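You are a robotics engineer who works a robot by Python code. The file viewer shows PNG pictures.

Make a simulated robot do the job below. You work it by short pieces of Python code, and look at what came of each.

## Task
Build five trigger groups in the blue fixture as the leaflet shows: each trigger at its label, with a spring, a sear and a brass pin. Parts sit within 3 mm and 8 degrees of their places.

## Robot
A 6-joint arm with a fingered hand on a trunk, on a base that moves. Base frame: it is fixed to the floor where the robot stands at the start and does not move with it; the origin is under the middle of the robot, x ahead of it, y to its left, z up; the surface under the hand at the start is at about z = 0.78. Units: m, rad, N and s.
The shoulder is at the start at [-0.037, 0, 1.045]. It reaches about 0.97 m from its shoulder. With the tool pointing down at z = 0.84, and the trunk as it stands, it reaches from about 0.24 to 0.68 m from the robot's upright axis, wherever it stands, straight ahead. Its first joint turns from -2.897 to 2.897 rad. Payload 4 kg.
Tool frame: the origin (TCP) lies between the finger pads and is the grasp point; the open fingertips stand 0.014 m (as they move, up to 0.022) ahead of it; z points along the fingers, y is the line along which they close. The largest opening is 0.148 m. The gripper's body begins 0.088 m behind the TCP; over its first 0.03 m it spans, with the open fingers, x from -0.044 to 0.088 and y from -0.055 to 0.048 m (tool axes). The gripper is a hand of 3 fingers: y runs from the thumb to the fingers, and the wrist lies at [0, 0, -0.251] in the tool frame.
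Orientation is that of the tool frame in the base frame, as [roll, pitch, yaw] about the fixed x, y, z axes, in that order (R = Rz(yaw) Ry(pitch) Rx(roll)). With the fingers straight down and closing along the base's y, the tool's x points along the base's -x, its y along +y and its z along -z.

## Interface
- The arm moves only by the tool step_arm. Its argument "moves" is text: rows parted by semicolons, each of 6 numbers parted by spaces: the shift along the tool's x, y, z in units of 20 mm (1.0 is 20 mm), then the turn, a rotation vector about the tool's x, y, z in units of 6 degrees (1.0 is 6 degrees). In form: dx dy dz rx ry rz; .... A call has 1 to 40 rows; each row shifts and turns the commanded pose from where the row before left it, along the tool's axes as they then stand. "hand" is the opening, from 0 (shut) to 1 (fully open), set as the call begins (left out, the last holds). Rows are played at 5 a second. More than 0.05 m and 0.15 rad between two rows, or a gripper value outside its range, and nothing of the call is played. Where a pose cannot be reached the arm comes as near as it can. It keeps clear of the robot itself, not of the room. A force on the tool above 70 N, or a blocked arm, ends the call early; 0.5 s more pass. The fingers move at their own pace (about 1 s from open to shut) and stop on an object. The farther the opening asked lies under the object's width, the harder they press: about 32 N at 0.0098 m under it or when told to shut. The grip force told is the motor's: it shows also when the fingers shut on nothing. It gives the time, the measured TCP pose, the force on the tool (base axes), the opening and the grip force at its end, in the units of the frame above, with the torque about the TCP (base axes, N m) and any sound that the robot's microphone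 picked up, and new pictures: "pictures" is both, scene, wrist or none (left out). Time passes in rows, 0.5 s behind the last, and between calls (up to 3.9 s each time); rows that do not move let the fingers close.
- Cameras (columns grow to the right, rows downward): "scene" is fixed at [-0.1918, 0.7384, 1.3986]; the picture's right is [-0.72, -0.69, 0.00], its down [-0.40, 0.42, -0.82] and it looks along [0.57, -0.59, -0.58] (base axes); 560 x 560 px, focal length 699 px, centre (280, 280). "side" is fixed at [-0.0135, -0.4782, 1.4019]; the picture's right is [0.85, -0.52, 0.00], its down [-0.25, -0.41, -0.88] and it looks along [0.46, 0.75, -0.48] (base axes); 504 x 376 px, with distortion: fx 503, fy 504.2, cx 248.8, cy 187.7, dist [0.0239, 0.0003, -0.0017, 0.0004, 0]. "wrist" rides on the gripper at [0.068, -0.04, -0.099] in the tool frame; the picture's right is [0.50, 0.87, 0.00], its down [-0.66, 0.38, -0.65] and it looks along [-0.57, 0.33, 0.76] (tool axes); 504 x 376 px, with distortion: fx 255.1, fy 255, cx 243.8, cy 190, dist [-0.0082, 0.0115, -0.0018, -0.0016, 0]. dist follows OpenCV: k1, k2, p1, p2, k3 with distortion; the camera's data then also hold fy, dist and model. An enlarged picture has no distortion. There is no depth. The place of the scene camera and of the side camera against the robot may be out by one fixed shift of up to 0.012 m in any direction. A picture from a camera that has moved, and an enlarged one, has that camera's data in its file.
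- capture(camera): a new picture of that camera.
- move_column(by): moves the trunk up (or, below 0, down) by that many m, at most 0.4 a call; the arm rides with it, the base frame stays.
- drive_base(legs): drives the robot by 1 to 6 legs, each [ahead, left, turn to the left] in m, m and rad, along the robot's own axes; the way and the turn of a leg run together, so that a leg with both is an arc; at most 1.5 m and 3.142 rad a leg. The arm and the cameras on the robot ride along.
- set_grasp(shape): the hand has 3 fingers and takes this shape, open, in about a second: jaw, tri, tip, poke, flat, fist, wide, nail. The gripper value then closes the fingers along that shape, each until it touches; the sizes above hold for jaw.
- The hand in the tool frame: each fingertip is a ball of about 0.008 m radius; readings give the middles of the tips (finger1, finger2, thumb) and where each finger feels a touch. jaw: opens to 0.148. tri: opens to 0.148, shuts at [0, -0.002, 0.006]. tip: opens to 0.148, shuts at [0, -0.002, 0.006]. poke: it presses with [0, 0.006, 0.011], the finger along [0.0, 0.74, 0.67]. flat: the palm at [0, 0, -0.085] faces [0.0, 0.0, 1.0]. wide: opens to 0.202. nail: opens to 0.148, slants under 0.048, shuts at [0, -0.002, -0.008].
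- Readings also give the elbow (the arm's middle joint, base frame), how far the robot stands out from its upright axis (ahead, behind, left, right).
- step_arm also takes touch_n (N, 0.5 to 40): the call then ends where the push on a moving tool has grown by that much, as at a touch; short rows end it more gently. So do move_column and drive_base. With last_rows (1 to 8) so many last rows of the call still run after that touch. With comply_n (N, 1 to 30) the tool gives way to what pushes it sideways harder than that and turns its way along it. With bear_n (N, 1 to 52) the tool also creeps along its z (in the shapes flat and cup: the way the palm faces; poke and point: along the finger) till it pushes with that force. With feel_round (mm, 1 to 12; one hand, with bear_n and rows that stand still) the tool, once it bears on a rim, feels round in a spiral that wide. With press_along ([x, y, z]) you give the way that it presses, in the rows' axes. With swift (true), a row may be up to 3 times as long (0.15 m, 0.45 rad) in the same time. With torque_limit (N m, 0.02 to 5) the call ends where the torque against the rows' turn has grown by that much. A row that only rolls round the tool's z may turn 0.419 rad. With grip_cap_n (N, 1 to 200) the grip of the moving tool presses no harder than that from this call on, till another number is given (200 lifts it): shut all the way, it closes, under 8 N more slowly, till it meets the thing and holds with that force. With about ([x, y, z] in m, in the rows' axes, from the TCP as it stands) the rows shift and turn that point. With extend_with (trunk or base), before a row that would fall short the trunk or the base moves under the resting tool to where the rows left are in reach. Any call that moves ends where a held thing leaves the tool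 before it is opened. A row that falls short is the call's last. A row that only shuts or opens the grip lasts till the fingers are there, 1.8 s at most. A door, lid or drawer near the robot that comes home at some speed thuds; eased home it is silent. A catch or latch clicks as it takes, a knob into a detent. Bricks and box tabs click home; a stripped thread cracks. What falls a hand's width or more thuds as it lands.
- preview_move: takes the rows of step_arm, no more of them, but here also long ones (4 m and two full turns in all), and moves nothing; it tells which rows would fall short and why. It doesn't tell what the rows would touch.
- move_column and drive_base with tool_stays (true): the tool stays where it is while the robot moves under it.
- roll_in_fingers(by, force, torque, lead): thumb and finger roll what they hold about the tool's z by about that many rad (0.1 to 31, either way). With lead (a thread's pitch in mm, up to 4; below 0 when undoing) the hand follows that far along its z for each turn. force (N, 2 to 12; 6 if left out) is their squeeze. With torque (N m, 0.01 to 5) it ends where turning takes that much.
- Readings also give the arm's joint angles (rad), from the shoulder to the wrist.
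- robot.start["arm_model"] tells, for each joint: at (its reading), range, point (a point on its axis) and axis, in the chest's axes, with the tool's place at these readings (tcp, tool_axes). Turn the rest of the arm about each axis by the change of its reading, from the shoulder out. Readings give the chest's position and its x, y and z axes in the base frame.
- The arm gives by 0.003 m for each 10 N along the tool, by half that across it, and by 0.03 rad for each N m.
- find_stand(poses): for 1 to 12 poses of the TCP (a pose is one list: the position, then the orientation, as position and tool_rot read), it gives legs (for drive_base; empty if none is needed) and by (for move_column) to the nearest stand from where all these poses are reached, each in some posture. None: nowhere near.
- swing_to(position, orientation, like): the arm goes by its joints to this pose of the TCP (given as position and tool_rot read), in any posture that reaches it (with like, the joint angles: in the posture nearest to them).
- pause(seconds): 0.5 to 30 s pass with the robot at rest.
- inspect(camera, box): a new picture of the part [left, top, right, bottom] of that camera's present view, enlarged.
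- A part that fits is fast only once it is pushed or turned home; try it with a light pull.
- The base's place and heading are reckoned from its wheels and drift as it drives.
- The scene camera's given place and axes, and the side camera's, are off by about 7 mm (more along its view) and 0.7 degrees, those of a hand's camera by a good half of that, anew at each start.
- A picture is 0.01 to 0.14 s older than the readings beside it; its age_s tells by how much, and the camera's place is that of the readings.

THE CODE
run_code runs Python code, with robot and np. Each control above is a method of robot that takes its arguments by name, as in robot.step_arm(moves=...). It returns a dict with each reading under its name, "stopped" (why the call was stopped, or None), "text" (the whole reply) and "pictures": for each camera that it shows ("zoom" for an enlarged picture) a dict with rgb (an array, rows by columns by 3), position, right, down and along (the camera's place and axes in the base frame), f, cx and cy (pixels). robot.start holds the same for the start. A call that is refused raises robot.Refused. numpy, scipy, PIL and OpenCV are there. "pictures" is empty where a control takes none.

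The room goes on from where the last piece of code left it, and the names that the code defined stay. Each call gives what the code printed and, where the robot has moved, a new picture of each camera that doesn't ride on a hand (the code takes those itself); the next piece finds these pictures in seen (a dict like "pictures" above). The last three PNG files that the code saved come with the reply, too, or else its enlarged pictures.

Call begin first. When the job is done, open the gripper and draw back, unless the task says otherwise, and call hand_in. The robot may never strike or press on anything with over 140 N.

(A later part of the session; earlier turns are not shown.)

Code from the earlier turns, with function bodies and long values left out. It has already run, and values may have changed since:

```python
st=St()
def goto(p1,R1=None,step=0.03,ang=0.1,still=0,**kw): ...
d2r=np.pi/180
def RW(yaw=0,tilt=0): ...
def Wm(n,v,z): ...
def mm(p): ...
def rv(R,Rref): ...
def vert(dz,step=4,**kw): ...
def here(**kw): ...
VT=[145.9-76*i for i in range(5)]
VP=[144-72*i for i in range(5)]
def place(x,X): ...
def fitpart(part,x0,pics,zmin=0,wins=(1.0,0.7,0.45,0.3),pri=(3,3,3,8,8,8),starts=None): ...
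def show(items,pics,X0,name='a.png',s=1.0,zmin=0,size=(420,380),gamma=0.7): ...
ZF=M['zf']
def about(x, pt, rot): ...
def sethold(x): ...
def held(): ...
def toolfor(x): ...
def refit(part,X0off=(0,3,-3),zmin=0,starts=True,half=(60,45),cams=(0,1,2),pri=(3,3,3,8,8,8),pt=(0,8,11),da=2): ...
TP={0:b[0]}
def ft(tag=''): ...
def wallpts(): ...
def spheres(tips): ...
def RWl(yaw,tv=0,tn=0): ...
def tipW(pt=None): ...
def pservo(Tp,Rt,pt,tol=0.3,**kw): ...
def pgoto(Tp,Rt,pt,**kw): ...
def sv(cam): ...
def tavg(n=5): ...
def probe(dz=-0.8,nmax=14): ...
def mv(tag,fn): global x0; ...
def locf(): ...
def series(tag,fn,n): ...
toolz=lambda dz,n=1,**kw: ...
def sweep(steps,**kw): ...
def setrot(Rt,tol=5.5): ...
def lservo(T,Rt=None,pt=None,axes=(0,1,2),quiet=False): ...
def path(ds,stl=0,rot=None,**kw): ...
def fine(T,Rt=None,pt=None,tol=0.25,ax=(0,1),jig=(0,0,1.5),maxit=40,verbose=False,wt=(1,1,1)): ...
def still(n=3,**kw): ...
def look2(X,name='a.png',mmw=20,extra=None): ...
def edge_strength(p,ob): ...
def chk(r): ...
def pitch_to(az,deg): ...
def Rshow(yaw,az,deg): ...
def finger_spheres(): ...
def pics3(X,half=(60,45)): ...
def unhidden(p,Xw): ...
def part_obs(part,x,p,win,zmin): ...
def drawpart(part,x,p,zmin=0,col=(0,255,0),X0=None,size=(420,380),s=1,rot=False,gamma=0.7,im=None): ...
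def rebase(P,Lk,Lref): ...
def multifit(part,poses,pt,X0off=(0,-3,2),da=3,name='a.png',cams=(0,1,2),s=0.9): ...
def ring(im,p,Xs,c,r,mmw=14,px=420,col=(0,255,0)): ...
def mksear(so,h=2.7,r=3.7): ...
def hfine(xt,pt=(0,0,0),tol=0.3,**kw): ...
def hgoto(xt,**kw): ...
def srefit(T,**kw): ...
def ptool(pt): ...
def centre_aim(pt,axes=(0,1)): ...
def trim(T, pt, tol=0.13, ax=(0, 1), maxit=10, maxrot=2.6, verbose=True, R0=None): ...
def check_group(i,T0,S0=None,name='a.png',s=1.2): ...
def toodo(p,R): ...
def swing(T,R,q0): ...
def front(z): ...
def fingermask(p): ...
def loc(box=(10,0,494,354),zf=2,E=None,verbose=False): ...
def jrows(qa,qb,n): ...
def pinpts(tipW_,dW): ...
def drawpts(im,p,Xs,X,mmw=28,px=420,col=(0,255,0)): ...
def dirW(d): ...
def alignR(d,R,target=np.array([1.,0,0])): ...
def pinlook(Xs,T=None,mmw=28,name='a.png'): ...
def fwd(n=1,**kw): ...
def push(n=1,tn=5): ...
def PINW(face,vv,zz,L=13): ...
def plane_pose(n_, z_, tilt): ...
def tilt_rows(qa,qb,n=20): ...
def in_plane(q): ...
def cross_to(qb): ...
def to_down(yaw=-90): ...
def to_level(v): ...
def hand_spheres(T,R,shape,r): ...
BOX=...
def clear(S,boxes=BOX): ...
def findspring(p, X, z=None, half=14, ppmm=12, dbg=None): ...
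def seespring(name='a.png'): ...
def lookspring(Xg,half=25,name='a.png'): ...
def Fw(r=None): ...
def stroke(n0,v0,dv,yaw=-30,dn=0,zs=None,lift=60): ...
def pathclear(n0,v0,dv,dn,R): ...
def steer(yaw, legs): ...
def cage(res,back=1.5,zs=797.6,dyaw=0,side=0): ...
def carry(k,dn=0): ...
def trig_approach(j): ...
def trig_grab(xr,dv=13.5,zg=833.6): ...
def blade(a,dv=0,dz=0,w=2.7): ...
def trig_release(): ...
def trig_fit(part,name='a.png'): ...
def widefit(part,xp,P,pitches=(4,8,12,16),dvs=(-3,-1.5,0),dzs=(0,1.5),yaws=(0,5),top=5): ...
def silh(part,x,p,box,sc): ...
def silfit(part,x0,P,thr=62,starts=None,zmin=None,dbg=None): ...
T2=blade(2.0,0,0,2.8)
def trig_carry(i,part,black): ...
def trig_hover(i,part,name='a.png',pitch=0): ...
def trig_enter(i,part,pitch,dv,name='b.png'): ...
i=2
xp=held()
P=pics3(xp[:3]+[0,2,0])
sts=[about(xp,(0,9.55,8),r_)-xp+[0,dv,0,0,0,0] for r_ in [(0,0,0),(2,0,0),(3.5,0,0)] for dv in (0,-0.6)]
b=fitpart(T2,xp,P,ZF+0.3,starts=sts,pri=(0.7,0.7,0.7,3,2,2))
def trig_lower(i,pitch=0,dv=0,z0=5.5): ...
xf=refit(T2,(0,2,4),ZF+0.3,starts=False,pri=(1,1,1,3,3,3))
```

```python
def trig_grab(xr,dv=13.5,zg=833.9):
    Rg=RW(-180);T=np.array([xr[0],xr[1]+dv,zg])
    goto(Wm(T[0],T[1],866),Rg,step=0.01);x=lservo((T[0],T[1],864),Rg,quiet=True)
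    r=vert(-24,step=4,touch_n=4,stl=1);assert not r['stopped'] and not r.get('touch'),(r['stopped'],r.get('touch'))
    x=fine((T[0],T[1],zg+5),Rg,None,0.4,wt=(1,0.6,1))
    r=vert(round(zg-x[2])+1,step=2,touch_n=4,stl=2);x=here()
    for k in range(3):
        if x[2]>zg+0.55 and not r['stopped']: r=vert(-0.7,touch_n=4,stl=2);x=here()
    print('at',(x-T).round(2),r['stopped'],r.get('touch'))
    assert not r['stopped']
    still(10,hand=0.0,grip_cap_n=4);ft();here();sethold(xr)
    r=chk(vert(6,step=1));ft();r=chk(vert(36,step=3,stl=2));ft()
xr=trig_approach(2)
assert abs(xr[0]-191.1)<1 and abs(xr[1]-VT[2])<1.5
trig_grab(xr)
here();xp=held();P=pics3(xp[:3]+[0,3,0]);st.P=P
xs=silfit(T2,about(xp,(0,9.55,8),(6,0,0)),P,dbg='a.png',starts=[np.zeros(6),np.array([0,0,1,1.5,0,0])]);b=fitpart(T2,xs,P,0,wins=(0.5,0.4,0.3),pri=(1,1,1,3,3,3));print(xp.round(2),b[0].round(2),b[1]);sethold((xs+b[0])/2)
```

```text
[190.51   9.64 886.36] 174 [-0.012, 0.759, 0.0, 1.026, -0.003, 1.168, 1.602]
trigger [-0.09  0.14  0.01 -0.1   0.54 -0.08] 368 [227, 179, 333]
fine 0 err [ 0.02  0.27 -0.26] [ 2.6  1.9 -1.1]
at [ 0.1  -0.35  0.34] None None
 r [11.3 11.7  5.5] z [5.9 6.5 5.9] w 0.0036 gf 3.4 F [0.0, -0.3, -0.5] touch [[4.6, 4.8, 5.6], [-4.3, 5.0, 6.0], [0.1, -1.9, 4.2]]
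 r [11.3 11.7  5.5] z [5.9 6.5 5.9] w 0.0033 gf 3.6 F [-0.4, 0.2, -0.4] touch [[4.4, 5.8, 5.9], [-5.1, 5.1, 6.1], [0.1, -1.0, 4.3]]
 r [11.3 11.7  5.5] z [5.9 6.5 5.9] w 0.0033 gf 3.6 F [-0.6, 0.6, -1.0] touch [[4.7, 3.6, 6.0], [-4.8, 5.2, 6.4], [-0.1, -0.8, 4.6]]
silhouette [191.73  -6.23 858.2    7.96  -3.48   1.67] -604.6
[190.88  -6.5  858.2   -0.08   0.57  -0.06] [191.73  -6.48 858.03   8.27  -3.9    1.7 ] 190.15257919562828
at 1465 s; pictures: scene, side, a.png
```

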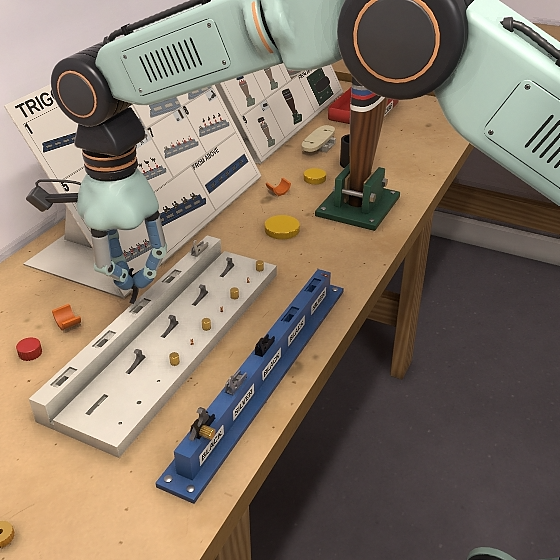

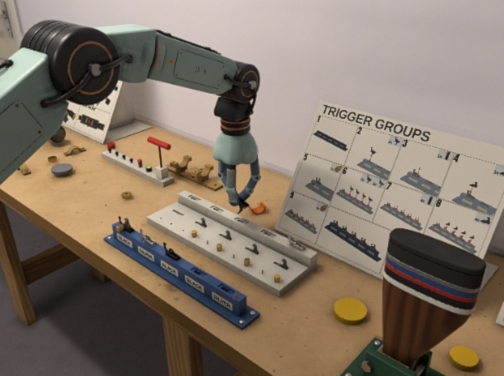

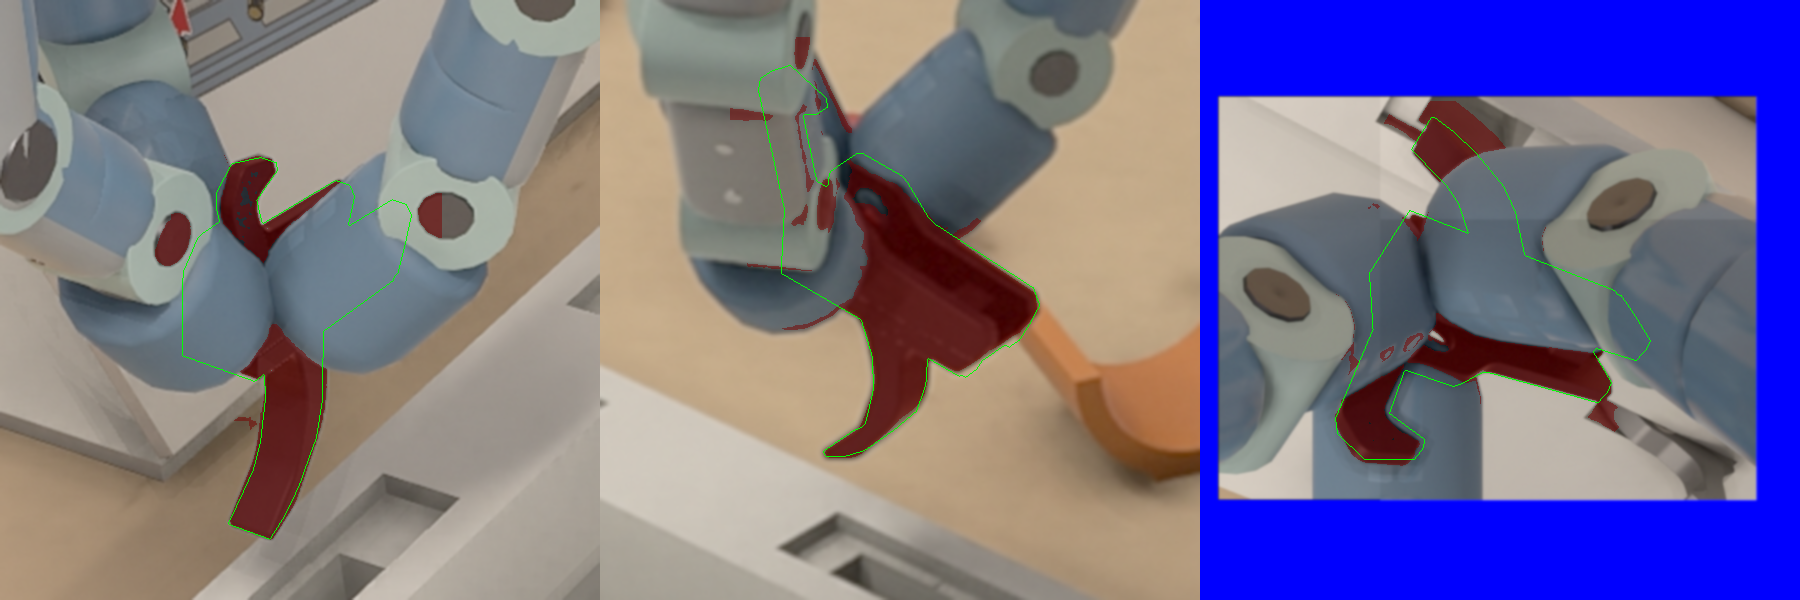

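```python
trig_carry(3,T2,True)
xh=trig_enter(3,T2,0.0,-1.5)
```

```text
r [11.3 11.7  5.5] z [5.9 6.5 5.9] w 0.0035 gf 3.9 F [0.1, 1.0, -0.7] touch [[4.9, 4.0, 5.6], [-5.0, 4.4, 5.9], [-0.2, -0.1, 4.3]]
silhouette [ 45.22 -73.27 876.28  13.52  -3.22   1.26] -1385.4
pred [ 45.55 -73.89 877.1    7.92  -3.74   1.7 ] edges [ 45.05 -73.23 876.06  13.61  -3.36  -0.1 ] 533 [55, 192, 156, 86, 100, 196, 110, 154, 182]
fine 1 err [-0.05 -0.44  0.25] [ 2.  -0.9 -3. ]
[ 0.22 -1.02 27.18  0.17 -0.07 -0.23] tip [ 0.3  9.2 -2.4] None [-0.2 -0.3  2.2]
[ 0.05 -0.42 25.01  0.06 -0.05 -0.18] tip [ 0.1  9.7 -4.6] stopped in row 3: the force on the tool changed by as much as was asked; the commanded pose now lies on the row's line, as far along as the tool got [0.6 0.1 1. ]
fit [-0.11 -0.17 24.67 -0.16 -0.8  -1.23] 110
at 1493 s; pictures: scene, side, a.png, b.png
```

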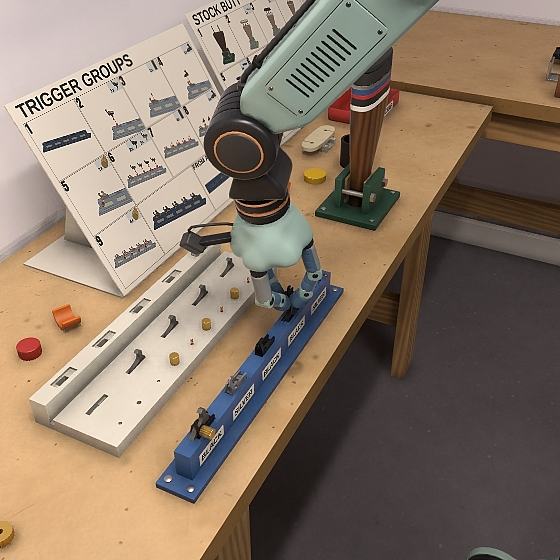

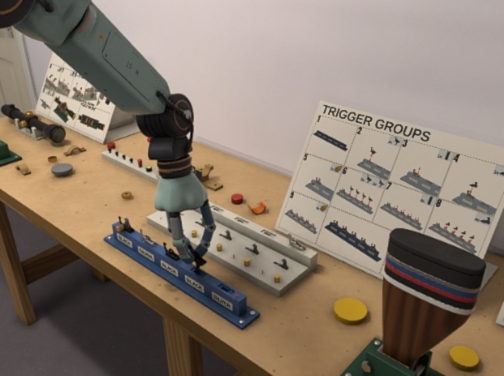

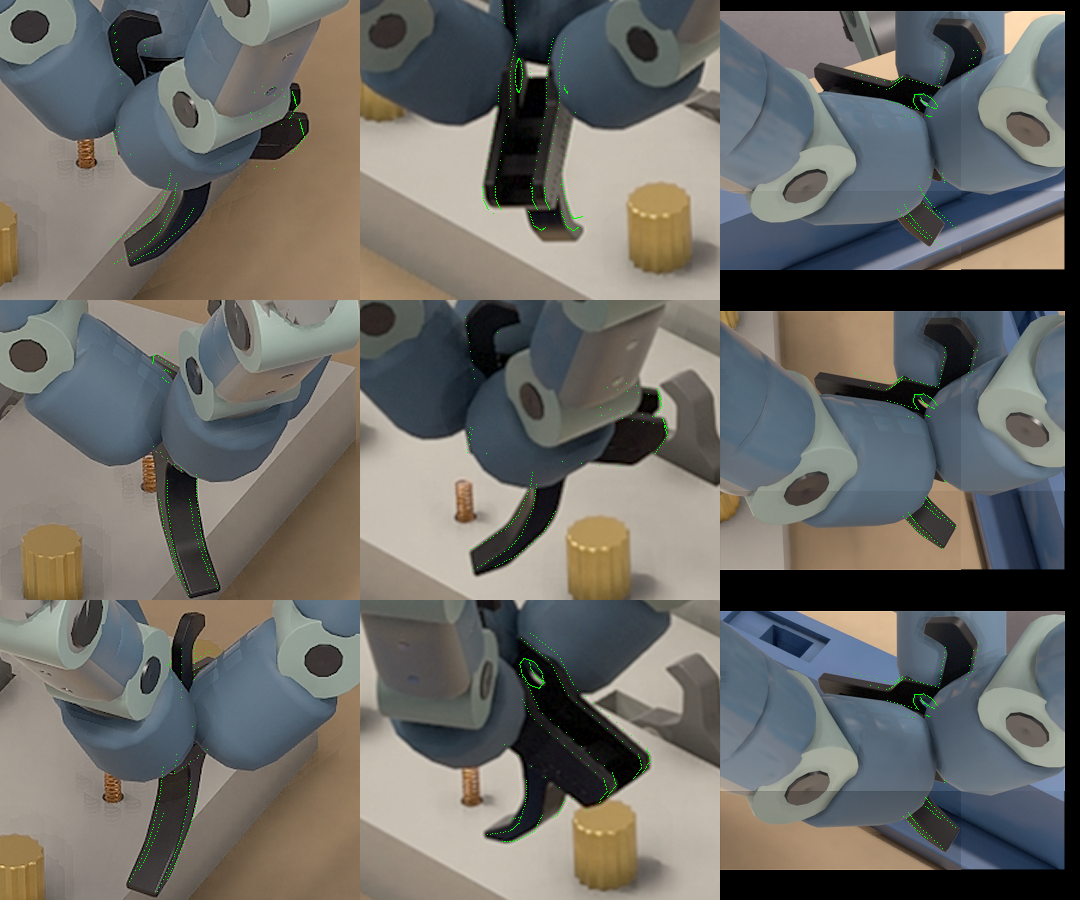

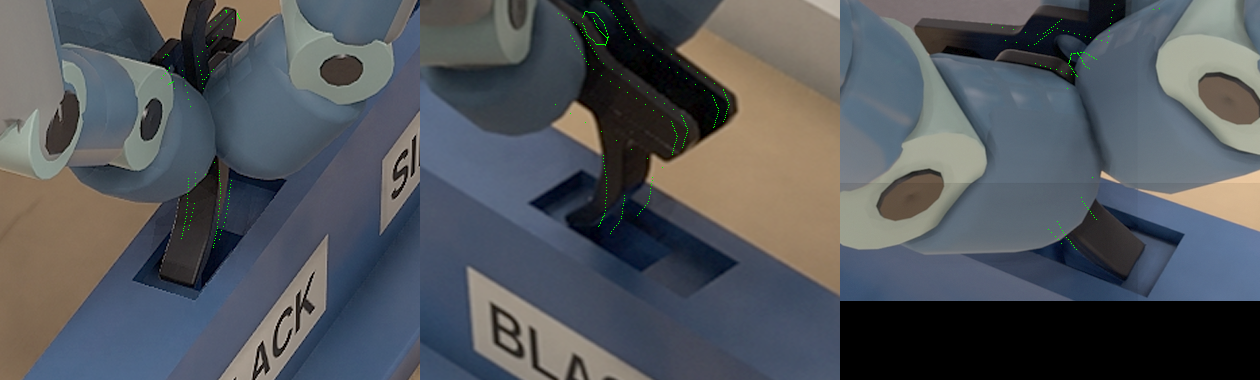

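```python
chk(vert(12,step=2,stl=2));ft();here();xp=held();P=pics3(xp[:3]+[0,3,-3]);st.P=P
xs=silfit(T2,about(xp,(0,9.55,8),(5,0,0)),P,dbg='a.png',starts=[np.zeros(6),np.array([0,-1,1,0,0,0])]);b=fitpart(T2,xs,P,0,wins=(0.5,0.4,0.3),pri=(1,1,1,3,3,3));print(xp.round(2),b[0].round(2),b[1]);sethold((xs+b[0])/2)
print(rv(st.vR,RW(-180))/1e3/d2r)
```

```text
r [11.5 11.5  4.5] z [6.  7.2 3.6] w 0.0028 gf 4.4 F [0.4, 0.4, 0.1] touch [[5.6, 2.8, 5.8], [-4.4, 3.0, 6.7], [-0.8, -0.6, 6.9]]
silhouette [  0.16 -72.8  859.83   7.02   1.06   0.22] -857.9
[  0.05 -72.56 858.97   0.07  -0.05  -0.16] [  0.2  -72.48 859.71   7.21   1.26   1.02] 287.30976029209955
[-13.49608037   3.28581539  -0.80172377]
at 1494 s; pictures: scene, side, a.png
```

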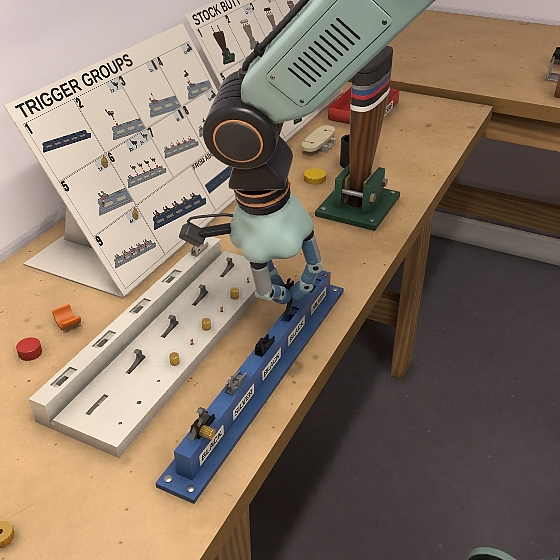

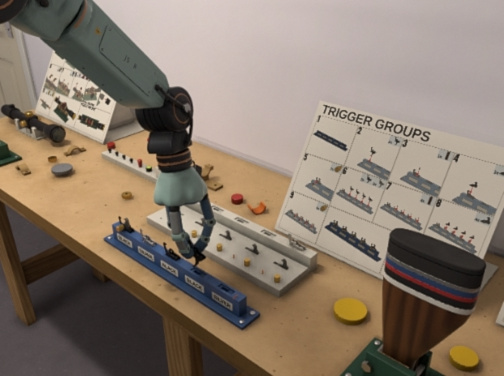

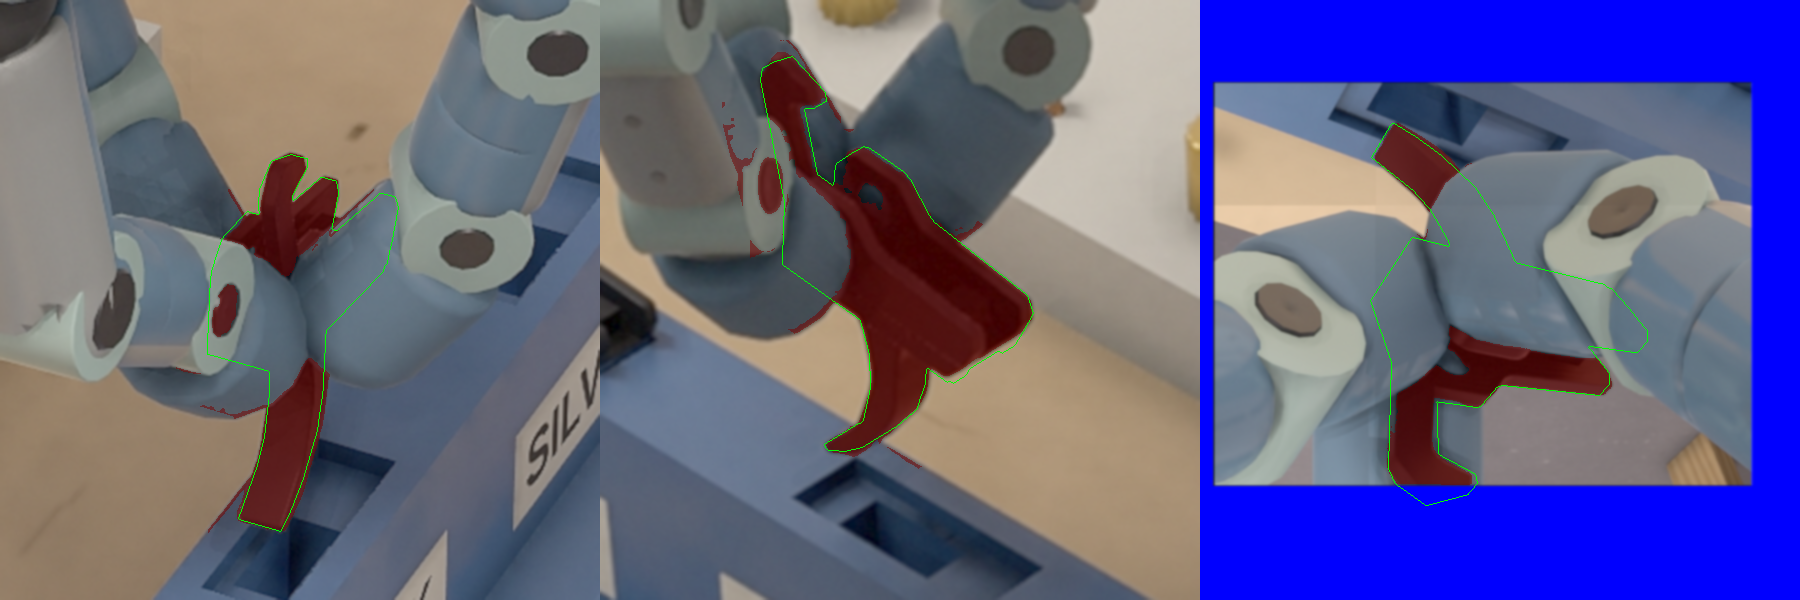

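```python
def boxes_with(groups):
    B={'block':BOX['block']}
    for g in groups:
        B['t%d'%g]=(-5.6,5.6,VP[g]-18,VP[g]+17,ZF,ZF+12.5 if False else ZF+7.5);B['h%d'%g]=(-5.6,5.6,VP[g]+2,VP[g]+22,ZF,ZF+28)
    return B
T_,R_=toolfor(np.array([0,VP[3]-1,ZF+0.5,0,0,0]));print(T_-[0,VP[3],ZF],clear(hand_spheres(T_,R_,'tip',8),boxes_with([2])),clear(hand_spheres(T_+[0,0,4],R_,'tip',16),boxes_with([2])))
def qfit(part,zmin=None,name=None):
    here();xp=held();P=pics3(xp[:3]+[0,3,-2]);st.P=P
    sts=[about(xp,(0,9.55,8),r_)-xp for r_ in [(0,0,0),(2,0,0),(4,0,0),(-2,0,0)]]
    b=fitpart(part,xp,P,ZF+0.3,starts=sts,pri=(0.7,0.7,0.7,3,2,2));print('qfit',(b[0]-xp).round(2),round(b[1]));sethold(b[0])
    if name: show([(part,b[0])],P,b[0][:3]+[0,3,-2],name,0.9,zmin=ZF)
    return b[0]
i=3
hgoto(np.array([0,VP[i]-2,ZF+36,0,0,0]),step=0.004,ang=0.03);qfit(T2)
hfine(np.array([0,VP[i]-2,ZF+30,0,0,0]),pt=(0,10.1,-29.6),tol=0.4)
for k in range(6):
    r=chk(vert(-4,step=1,touch_n=3,stl=1));here();xh=held();print((xh-[0,VP[i],ZF,0,0,0]).round(2),'tip',(place(xh,[0,10.1,-29.6])-[0,VP[i],ZF]).round(1),r['stopped'],Fw())
    if r['stopped'] or Fw()[2]>1.5 or xh[2]<ZF+11: break
qfit(T2,name='a.png')
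```

```text
[ 0.7029482  17.97898953 12.94493356] {'block': np.float64(-7.1), 't2': np.float64(4.6), 'h2': np.float64(-0.5)} {'block': np.float64(-5.9), 't2': np.float64(0.4), 'h2': np.float64(-1.7)}
qfit [-0.25 -0.16 -0.17 -0.5   0.44  0.11] 304
fine 9 err [0.08 0.45 0.51] [ 0.7 -2.1 -2. ]
[ 0.1  -2.23 26.61  0.04 -0.12 -0.12] tip [ 0.2  7.9 -3. ] None [0.4 1.8 1.9]
qfit [ 0.19 -0.24  0.98 -0.78 -0.28 -0.03] 285
at 1507 s; pictures: scene, side, a.png
```

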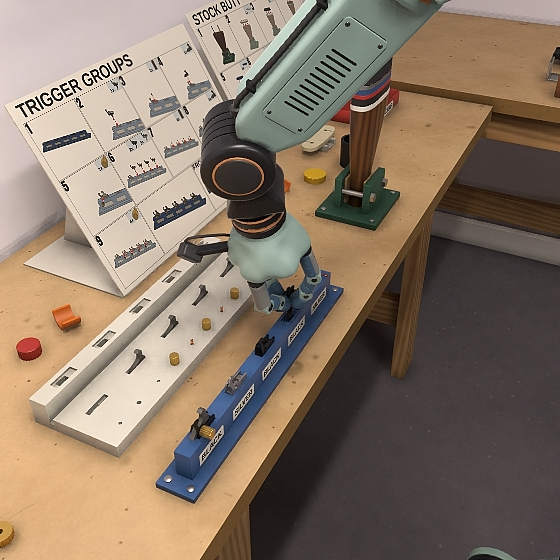

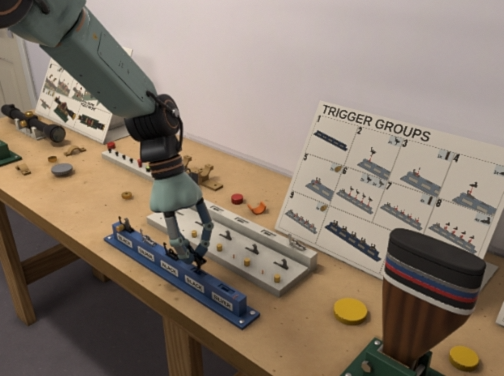

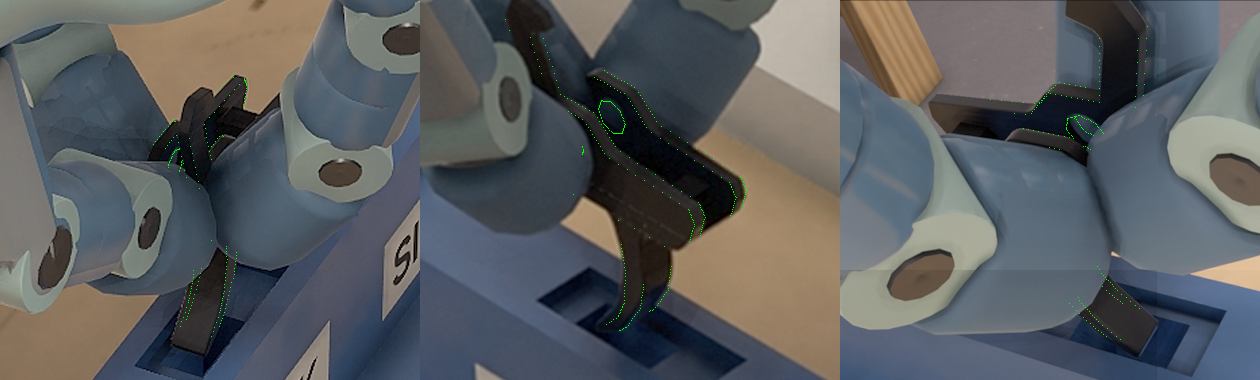

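```python
chk(vert(3,step=1,stl=1));qfit(T2)
hfine(np.array([0,VP[i]-0.7,ZF+30,0,0,0]),pt=(0,10.1,-29.6),tol=0.3)
for k in range(7):
    r=chk(vert(-3,step=1,touch_n=3,stl=2));here();xh=held();print((xh-[0,VP[i],ZF,0,0,0]).round(2),'tip',(place(xh,[0,10.1,-29.6])-[0,VP[i],ZF]).round(1),r['stopped'],Fw())
    if r['stopped'] or Fw()[2]>1.5 or xh[2]<ZF+11: break
qfit(T2,name='a.png')
```

```text
qfit [ 0.    0.03 -0.8   1.84  0.84 -0.51] 317
fine 1 err [-0.08  0.2   0.1 ] [ 4.6 -0.6 -3.7]
[ 0.13 -0.89 27.48  0.24 -0.02 -0.17] tip [ 0.2  9.3 -2.1] None [-0.1 -0.4  0.5]
[ 0.04 -0.42 26.87  0.14  0.08 -0.13] tip [ 0.   9.7 -2.7] stopped in row 3: the force on the tool changed by as much as was asked; the commanded pose now lies on the row's line, as far along as the tool got [0.  0.1 1.9]
qfit [-0.11 -0.22  0.86 -0.82 -0.73 -0.12] 334
at 1513 s; pictures: scene, side, a.png
```

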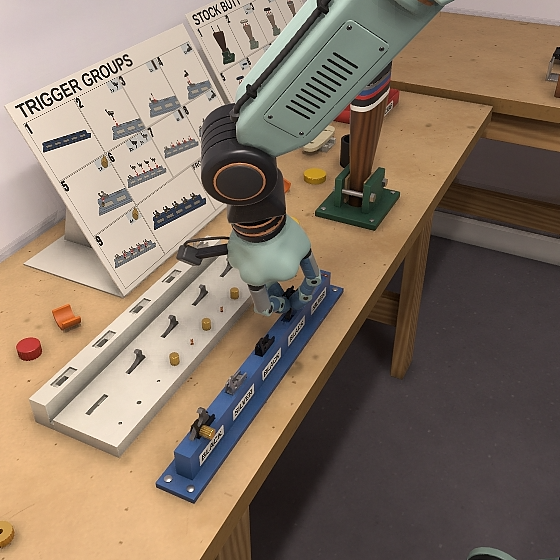

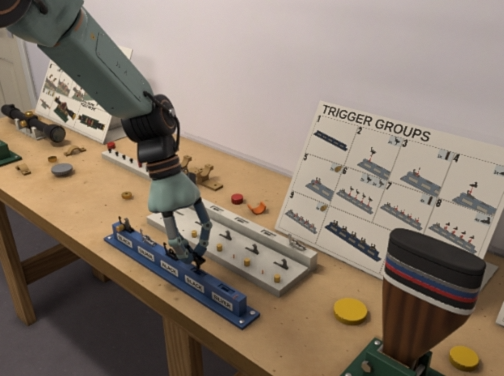

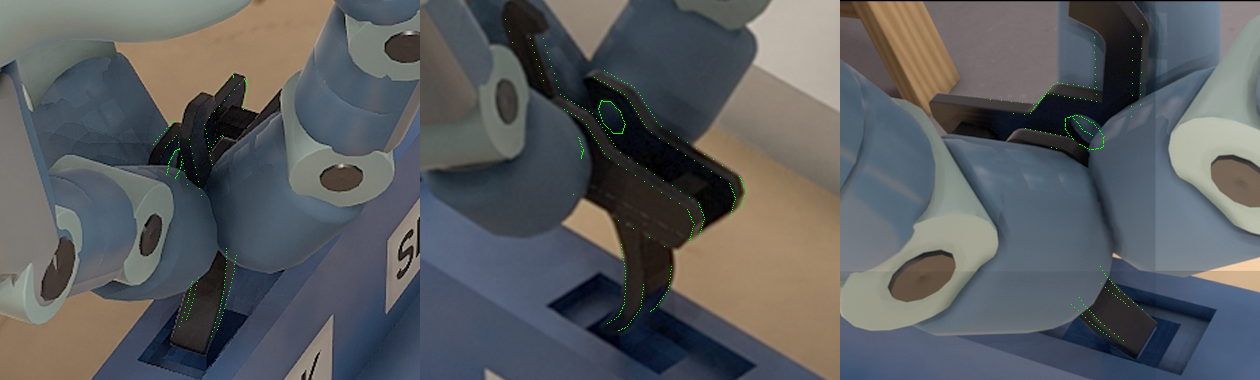

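```python
chk(vert(3,step=1,stl=1));qfit(T2)
hfine(np.array([-0.55,VP[i]-1.2,ZF+30,0,0,0]),pt=(0,10.1,-29.6),tol=0.25,wt=(1,0.5,1))
for k in range(7):
    r=chk(vert(-3,step=1,touch_n=3,stl=2));here();xh=held();print((xh-[0,VP[i],ZF,0,0,0]).round(2),'tip',(place(xh,[0,10.1,-29.6])-[0,VP[i],ZF]).round(1),r['stopped'],Fw())
    if r['stopped'] or Fw()[2]>1.5 or xh[2]<ZF+11: break
qfit(T2,name='a.png')
```

```text
qfit [-0.05  0.23 -0.88  0.93  0.48 -0.2 ] 298
fine 4 err [-0.17 -0.39  0.21] [ 1.4  3.7 -0.2]
[-0.24 -0.81 27.59  0.03  0.2   0.04] tip [-0.3  9.3 -2. ] None [ 0.7  0.8 -0.5]
[-0.29 -0.36 23.72  0.02  0.2   0.08] tip [-0.4  9.7 -5.9] None [ 0.   0.  -0.1]
[-0.14 -0.41 21.7   0.11  0.28 -0.  ] tip [-0.3  9.7 -7.9] None [ 0.  -0.3  0.3]
[-0.21 -0.47 18.72  0.13  0.28  0.01] tip [ -0.4   9.7 -10.9] None [0.3 0.2 0.3]
[-0.72 -0.06 15.38  0.12  0.28 -0.01] tip [ -0.9  10.1 -14.2] None [-0.   0.2 -1.3]
[-0.73 -0.07 12.71  0.12  0.29 -0.01] tip [ -0.9  10.1 -16.9] None [-0.3 -1.1  0.5]
[-0.68 -0.02  9.61  0.01  0.25  0.01] tip [ -0.8  10.1 -20. ] None [ 0.  -0.2 -0.3]
qfit [ 0.05  0.21 -0.04 -1.16 -0.97  0.27] 242
at 1527 s; pictures: scene, side, a.png
```

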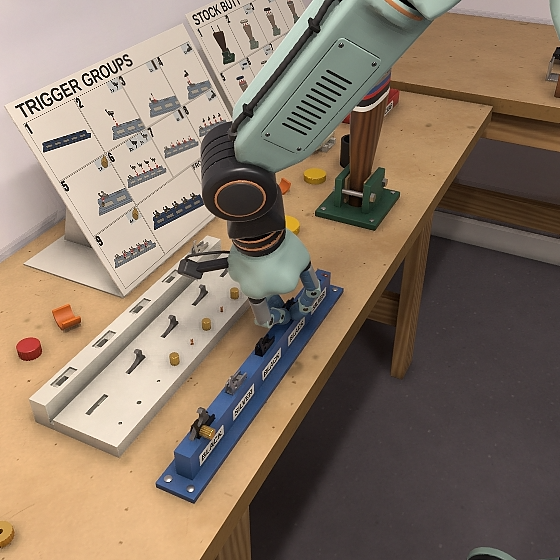

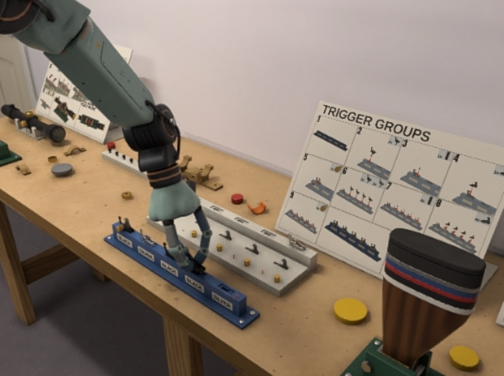

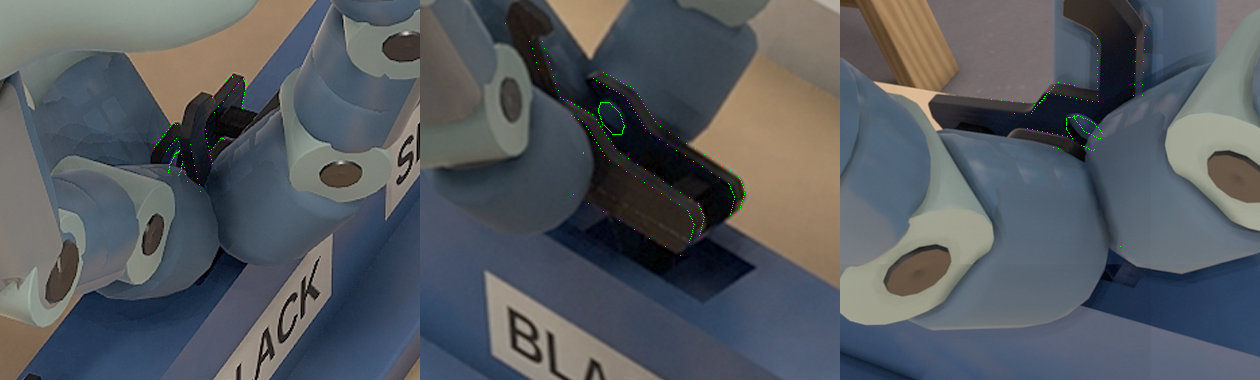

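```python
def trig_lower(i,pitch=0,dv=0,z0=5.5,dn=0):
    hfine(np.array([dn,VP[i]+dv,ZF+z0,pitch,0,0]),tol=0.22,wt=(1,0.4,1))
    for k in range(10):
        r=chk(vert(-1,stl=3,touch_n=4));here();xh=held();F=Fw();print((xh-[0,VP[i],ZF,0,0,0]).round(2),F,r['stopped'],np.round(np.array([t if t else [0,0,0] for t in r['touch']])*1e3,1).tolist())
        if r['stopped'] or F[2]>1.6 or xh[2]<ZF-0.8: break
    return xh
xh=trig_lower(3,2.0,-1.0,8.0,-0.1)
qfit(T2,name='a.png');print((held()-[0,VP[3],ZF,0,0,0]).round(2),clear(finger_spheres(),boxes_with([2])))
```

```text
weak loc {'n': 74, 'med': 0.31687016108152743, 'inl': 0.7297297297297297, 'x': array([ 1.42, -0.01,  0.39, -0.1 , -0.33,  0.59]), 'sd': array([0.16, 0.13, 0.31, 1.88, 1.92, 1.42]), 'score': 5.206137544529992}
weak loc {'n': 71, 'med': 0.2452869933952282, 'inl': 0.7464788732394366, 'x': array([-0.2 ,  0.11,  0.68, -0.01, -0.16,  0.44]), 'sd': array([0.15, 0.13, 0.3 , 1.87, 1.92, 1.38]), 'score': 5.509938442215315}
weak loc {'n': 72, 'med': 0.3625712264512718, 'inl': 0.7222222222222222, 'x': array([ 0.03, -0.21,  2.08,  0.05, -0.43,  1.5 ]), 'sd': array([0.16, 0.14, 0.3 , 1.85, 1.91, 1.44]), 'score': 5.087774252768955}
fine 9 err [0.22 0.24 0.51] [-1.8 -3.5  3.2]
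[-0.3  -1.31  6.45  1.9  -0.2   0.19] [-0.3 -0.3 -0.2] None [[5.2, 3.7, 6.5], [-4.4, 4.3, 6.5], [-0.8, 0.7, 6.9]]
[-0.35 -1.29  5.7   1.89 -0.18  0.24] [-0.5 -0.3 -0.8] None [[4.1, 4.0, 5.8], [-4.7, 3.9, 5.9], [-1.1, 0.4, 7.0]]
[-0.38 -1.27  4.38  1.91 -0.19  0.28] [ 1.  -0.4 -0.8] None [[5.0, 3.7, 6.4], [-4.6, 4.6, 6.5], [-1.0, -0.2, 6.9]]
[-0.38 -1.28  3.3   1.91 -0.19  0.28] [ 0.2 -0.3 -0.9] None [[4.5, 4.0, 5.9], [-5.0, 3.7, 6.0], [-1.3, -0.2, 7.2]]
[-0.36 -2.08  2.31  1.92 -0.18  0.27] [-0.1 -0.5 -0.6] None [[5.5, 4.5, 6.6], [-5.0, 4.2, 6.8], [-0.9, 0.3, 6.0]]
[-0.29 -1.37  2.65  1.91 -0.19  0.19] [-0.3 -0.4  0.1] None [[4.7, 4.4, 6.6], [-4.7, 4.0, 5.6], [-1.1, -0.7, 7.0]]
[-0.21 -2.03  1.68  1.9  -0.3   0.28] [ 0.3 -0.9  2.4] None [[6.8, 4.2, 9.5], [-5.2, 4.4, 6.4], [1.8, -1.7, 9.1]]
qfit [-0.06  0.39  0.16  0.84  0.71  0.16] 236
[-0.28 -1.64  1.83  2.74  0.41  0.44] {'block': np.float64(-3.2), 't2': np.float64(12.0), 'h2': np.float64(6.9)}
at 1546 s; pictures: scene, side, a.png
```

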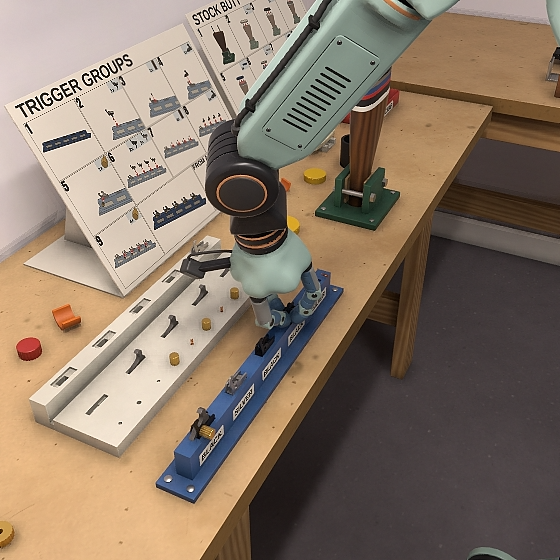

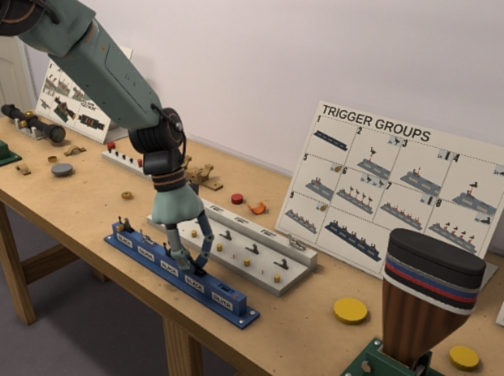

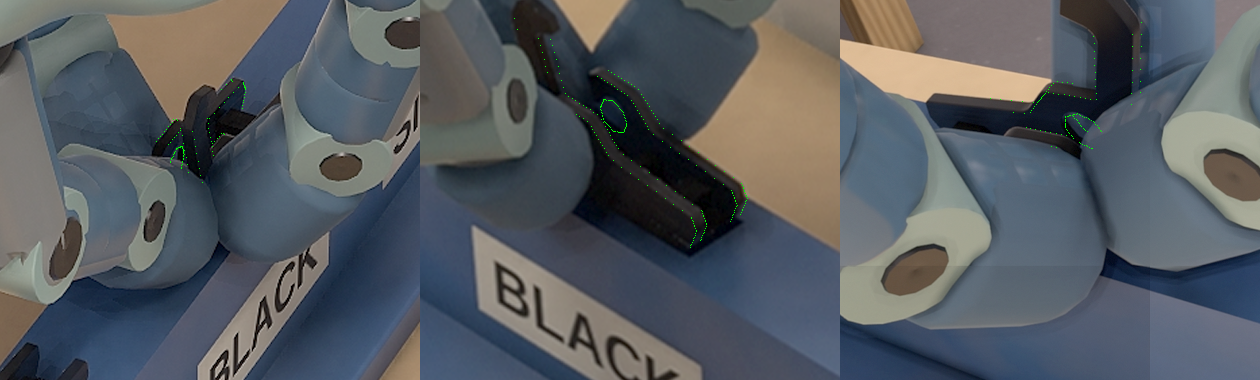

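```python
path([(0,0,0.8),(0,0,1.2),(0,0,1.2),(0,0,1.5),(0,0,1.5)],hand=0.085);print(Fw(),st.r.get('touch'))
path([(0,0,2),(0,0,2),(0,0,1),(0,0,0)],hand=0.16);print(Fw(),st.r.get('touch'))
r=vert(42,step=4,touch_n=4);print(r['stopped'])
TP[3],_=check_group(3,np.array([0,VP[3]-1,ZF+0.2,0,0,0]))
```

```text
[-0.7 -0.2 -1.1] None
[0.4 0.2 0.5] None
None
trigger rel [-0.46 -1.29  0.17 -0.38  0.23 -0.  ]
at 1560 s; pictures: scene, side, a.png
```

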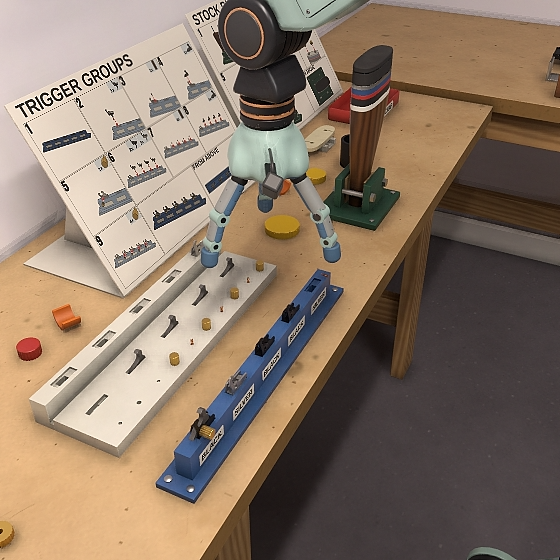

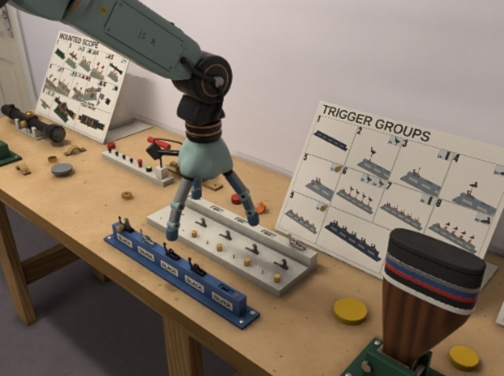

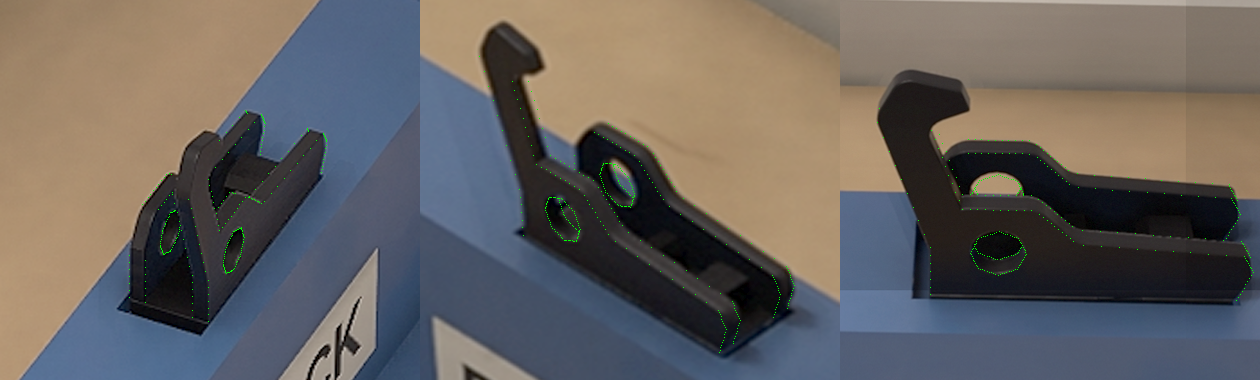

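```python
xr=trig_approach(4)
assert abs(xr[0]-191.1)<1 and abs(xr[1]-VT[4])<1.5
trig_grab(xr,zg=833.4)
here();xp=held();P=pics3(xp[:3]+[0,3,0]);st.P=P
sts=[about(xp,(0,9.55,8),(a,rl,yw))-xp+[0,0,dz,0,0,0] for a in (3,6,9,12) for rl,yw in ((0,0),(-2,6)) for dz in (0,1.2)]
b=fitpart(T2,xp,P,0,starts=sts,pri=(3,5,5,20,8,8));sethold(b[0]);print('pred',xp.round(2),'fit',b[0].round(2),round(b[1]),b[2])
show([(T2,b[0])],P,xp[:3]+[0,3,-3],'a.png',0.85)
```

```text
[ 193.86 -144.77  887.79] 114 [0.23, 0.827, 0.0, 0.894, 0.051, 1.239, 1.342]
trigger [-0.02  0.08  0.09 -0.27 -0.83 -0.58] 340 [190, 178, 305]
fine 0 err [ 0.1   0.67 -0.05] [0.9 2.4 2.2]
at [-0.15 -0.76  0.34] None None
 r [10.9 12.4  9.4] z [5.5 6.2 4.2] w 0.0074 gf 4.1 F [-0.2, -0.4, 0.1] touch [[6.0, 4.8, 5.3], [-6.2, 4.1, 4.8], [-2.9, -3.5, 2.7]]
 r [11.7 12.9  9.2] z [5.7 5.4 4.4] w 0.0063 gf 3.0 F [0.6, 0.0, -0.8] touch [[4.8, 3.3, 5.8], [-5.5, 4.3, 6.4], [-1.3, -4.1, 4.0]]
 r [11.7 12.9  7.9] z [5.7 5.4 5. ] w 0.0062 gf 3.3 F [-0.2, -1.0, -1.2] touch [[5.1, 4.9, 6.0], [-5.7, 3.8, 5.5], [-0.1, -2.9, 3.4]]
pred [ 191.39 -158.03  858.98   -0.27   -0.86   -0.55] fit [ 191.1  -157.43  858.94    5.6    -2.64    0.34] 269 [111, 122, 282]
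at 1580 s; pictures: scene, side, a.png
```

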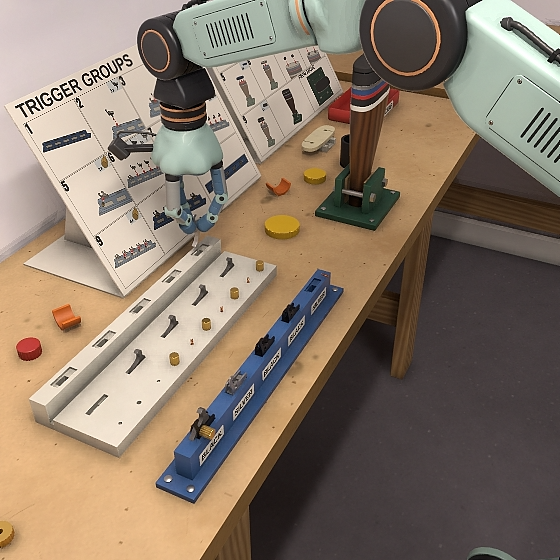

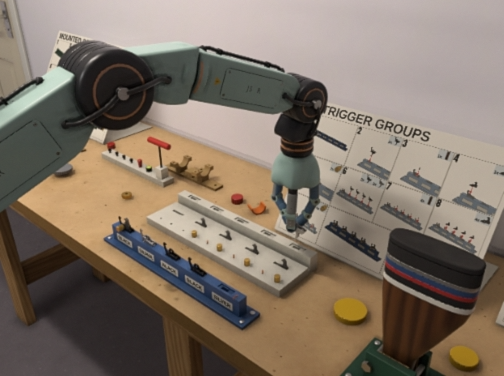

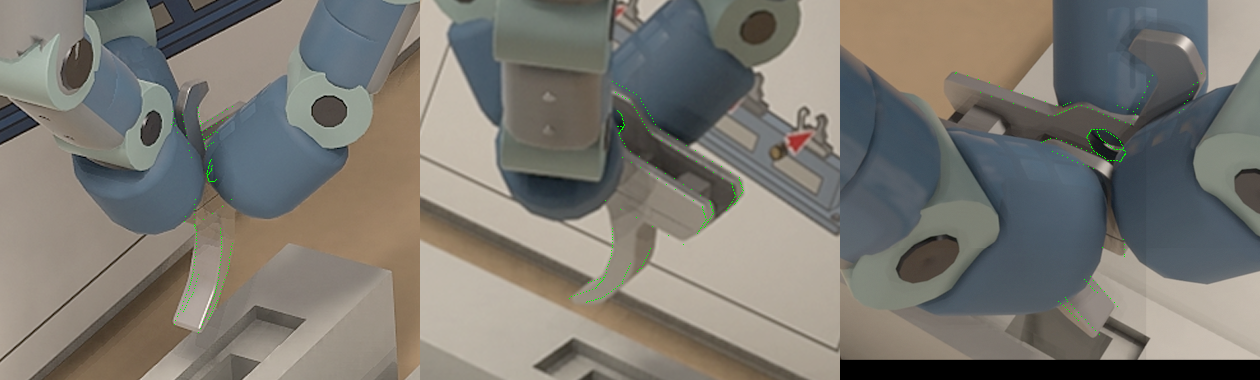

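```python
i=4
x=mm(st.L['vp']);chk(goto(Wm(x[0],x[1],893),RW(-180),step=0.006))
chk(goto(Wm(5,VP[i]+13,890),RW(-180),step=0.008,still=1));ft();here()
hgoto(np.array([0,VP[i]-1,ZF+38,0,0,0]),step=0.004,ang=0.03);qfit(T2,name='b.png');print((held()-[0,VP[i],ZF,0,0,0]).round(2))
hfine(np.array([-0.45,VP[i]-1.0,ZF+30,0,0,0]),pt=(0,10.1,-29.6),tol=0.25,wt=(1,0.5,1))
for k in range(7):
    r=chk(vert(-3,step=1,touch_n=3,stl=2));here();xh=held();print((xh-[0,VP[i],ZF,0,0,0]).round(2),'tip',(place(xh,[0,10.1,-29.6])-[0,VP[i],ZF]).round(1),r['stopped'],Fw())
    if r['stopped'] or Fw()[2]>1.5 or xh[2]<ZF+11: break
qfit(T2,name='a.png')
```

```text
r [11.7 12.9  7.9] z [5.7 5.4 5. ] w 0.0062 gf 2.5 F [-0.1, 0.6, -0.6] touch [[5.0, 3.9, 5.5], [-6.1, 4.3, 5.6], [-0.9, -2.9, 3.2]]
qfit [ 0.12 -0.29  0.16 -1.2  -2.22  0.21] 305
[ 0.36 -2.6  39.53 -1.21 -2.3   0.31]
fine 5 err [0.01 0.17 0.51] [ 0.1  4.7 -1.9]
[-0.05 -1.26 26.7  -0.01  0.25 -0.12] tip [-0.2  8.8 -2.9] None [0.2 0.2 1.5]
[ 0.22 -1.23 25.09 -0.08  0.31 -0.09] tip [ 0.1  8.8 -4.5] None [ 0.2 -0.6  2.2]
qfit [-0.07  0.    0.19  1.26 -1.05 -0.91] 197
at 1599 s; pictures: scene, side, b.png, a.png
```

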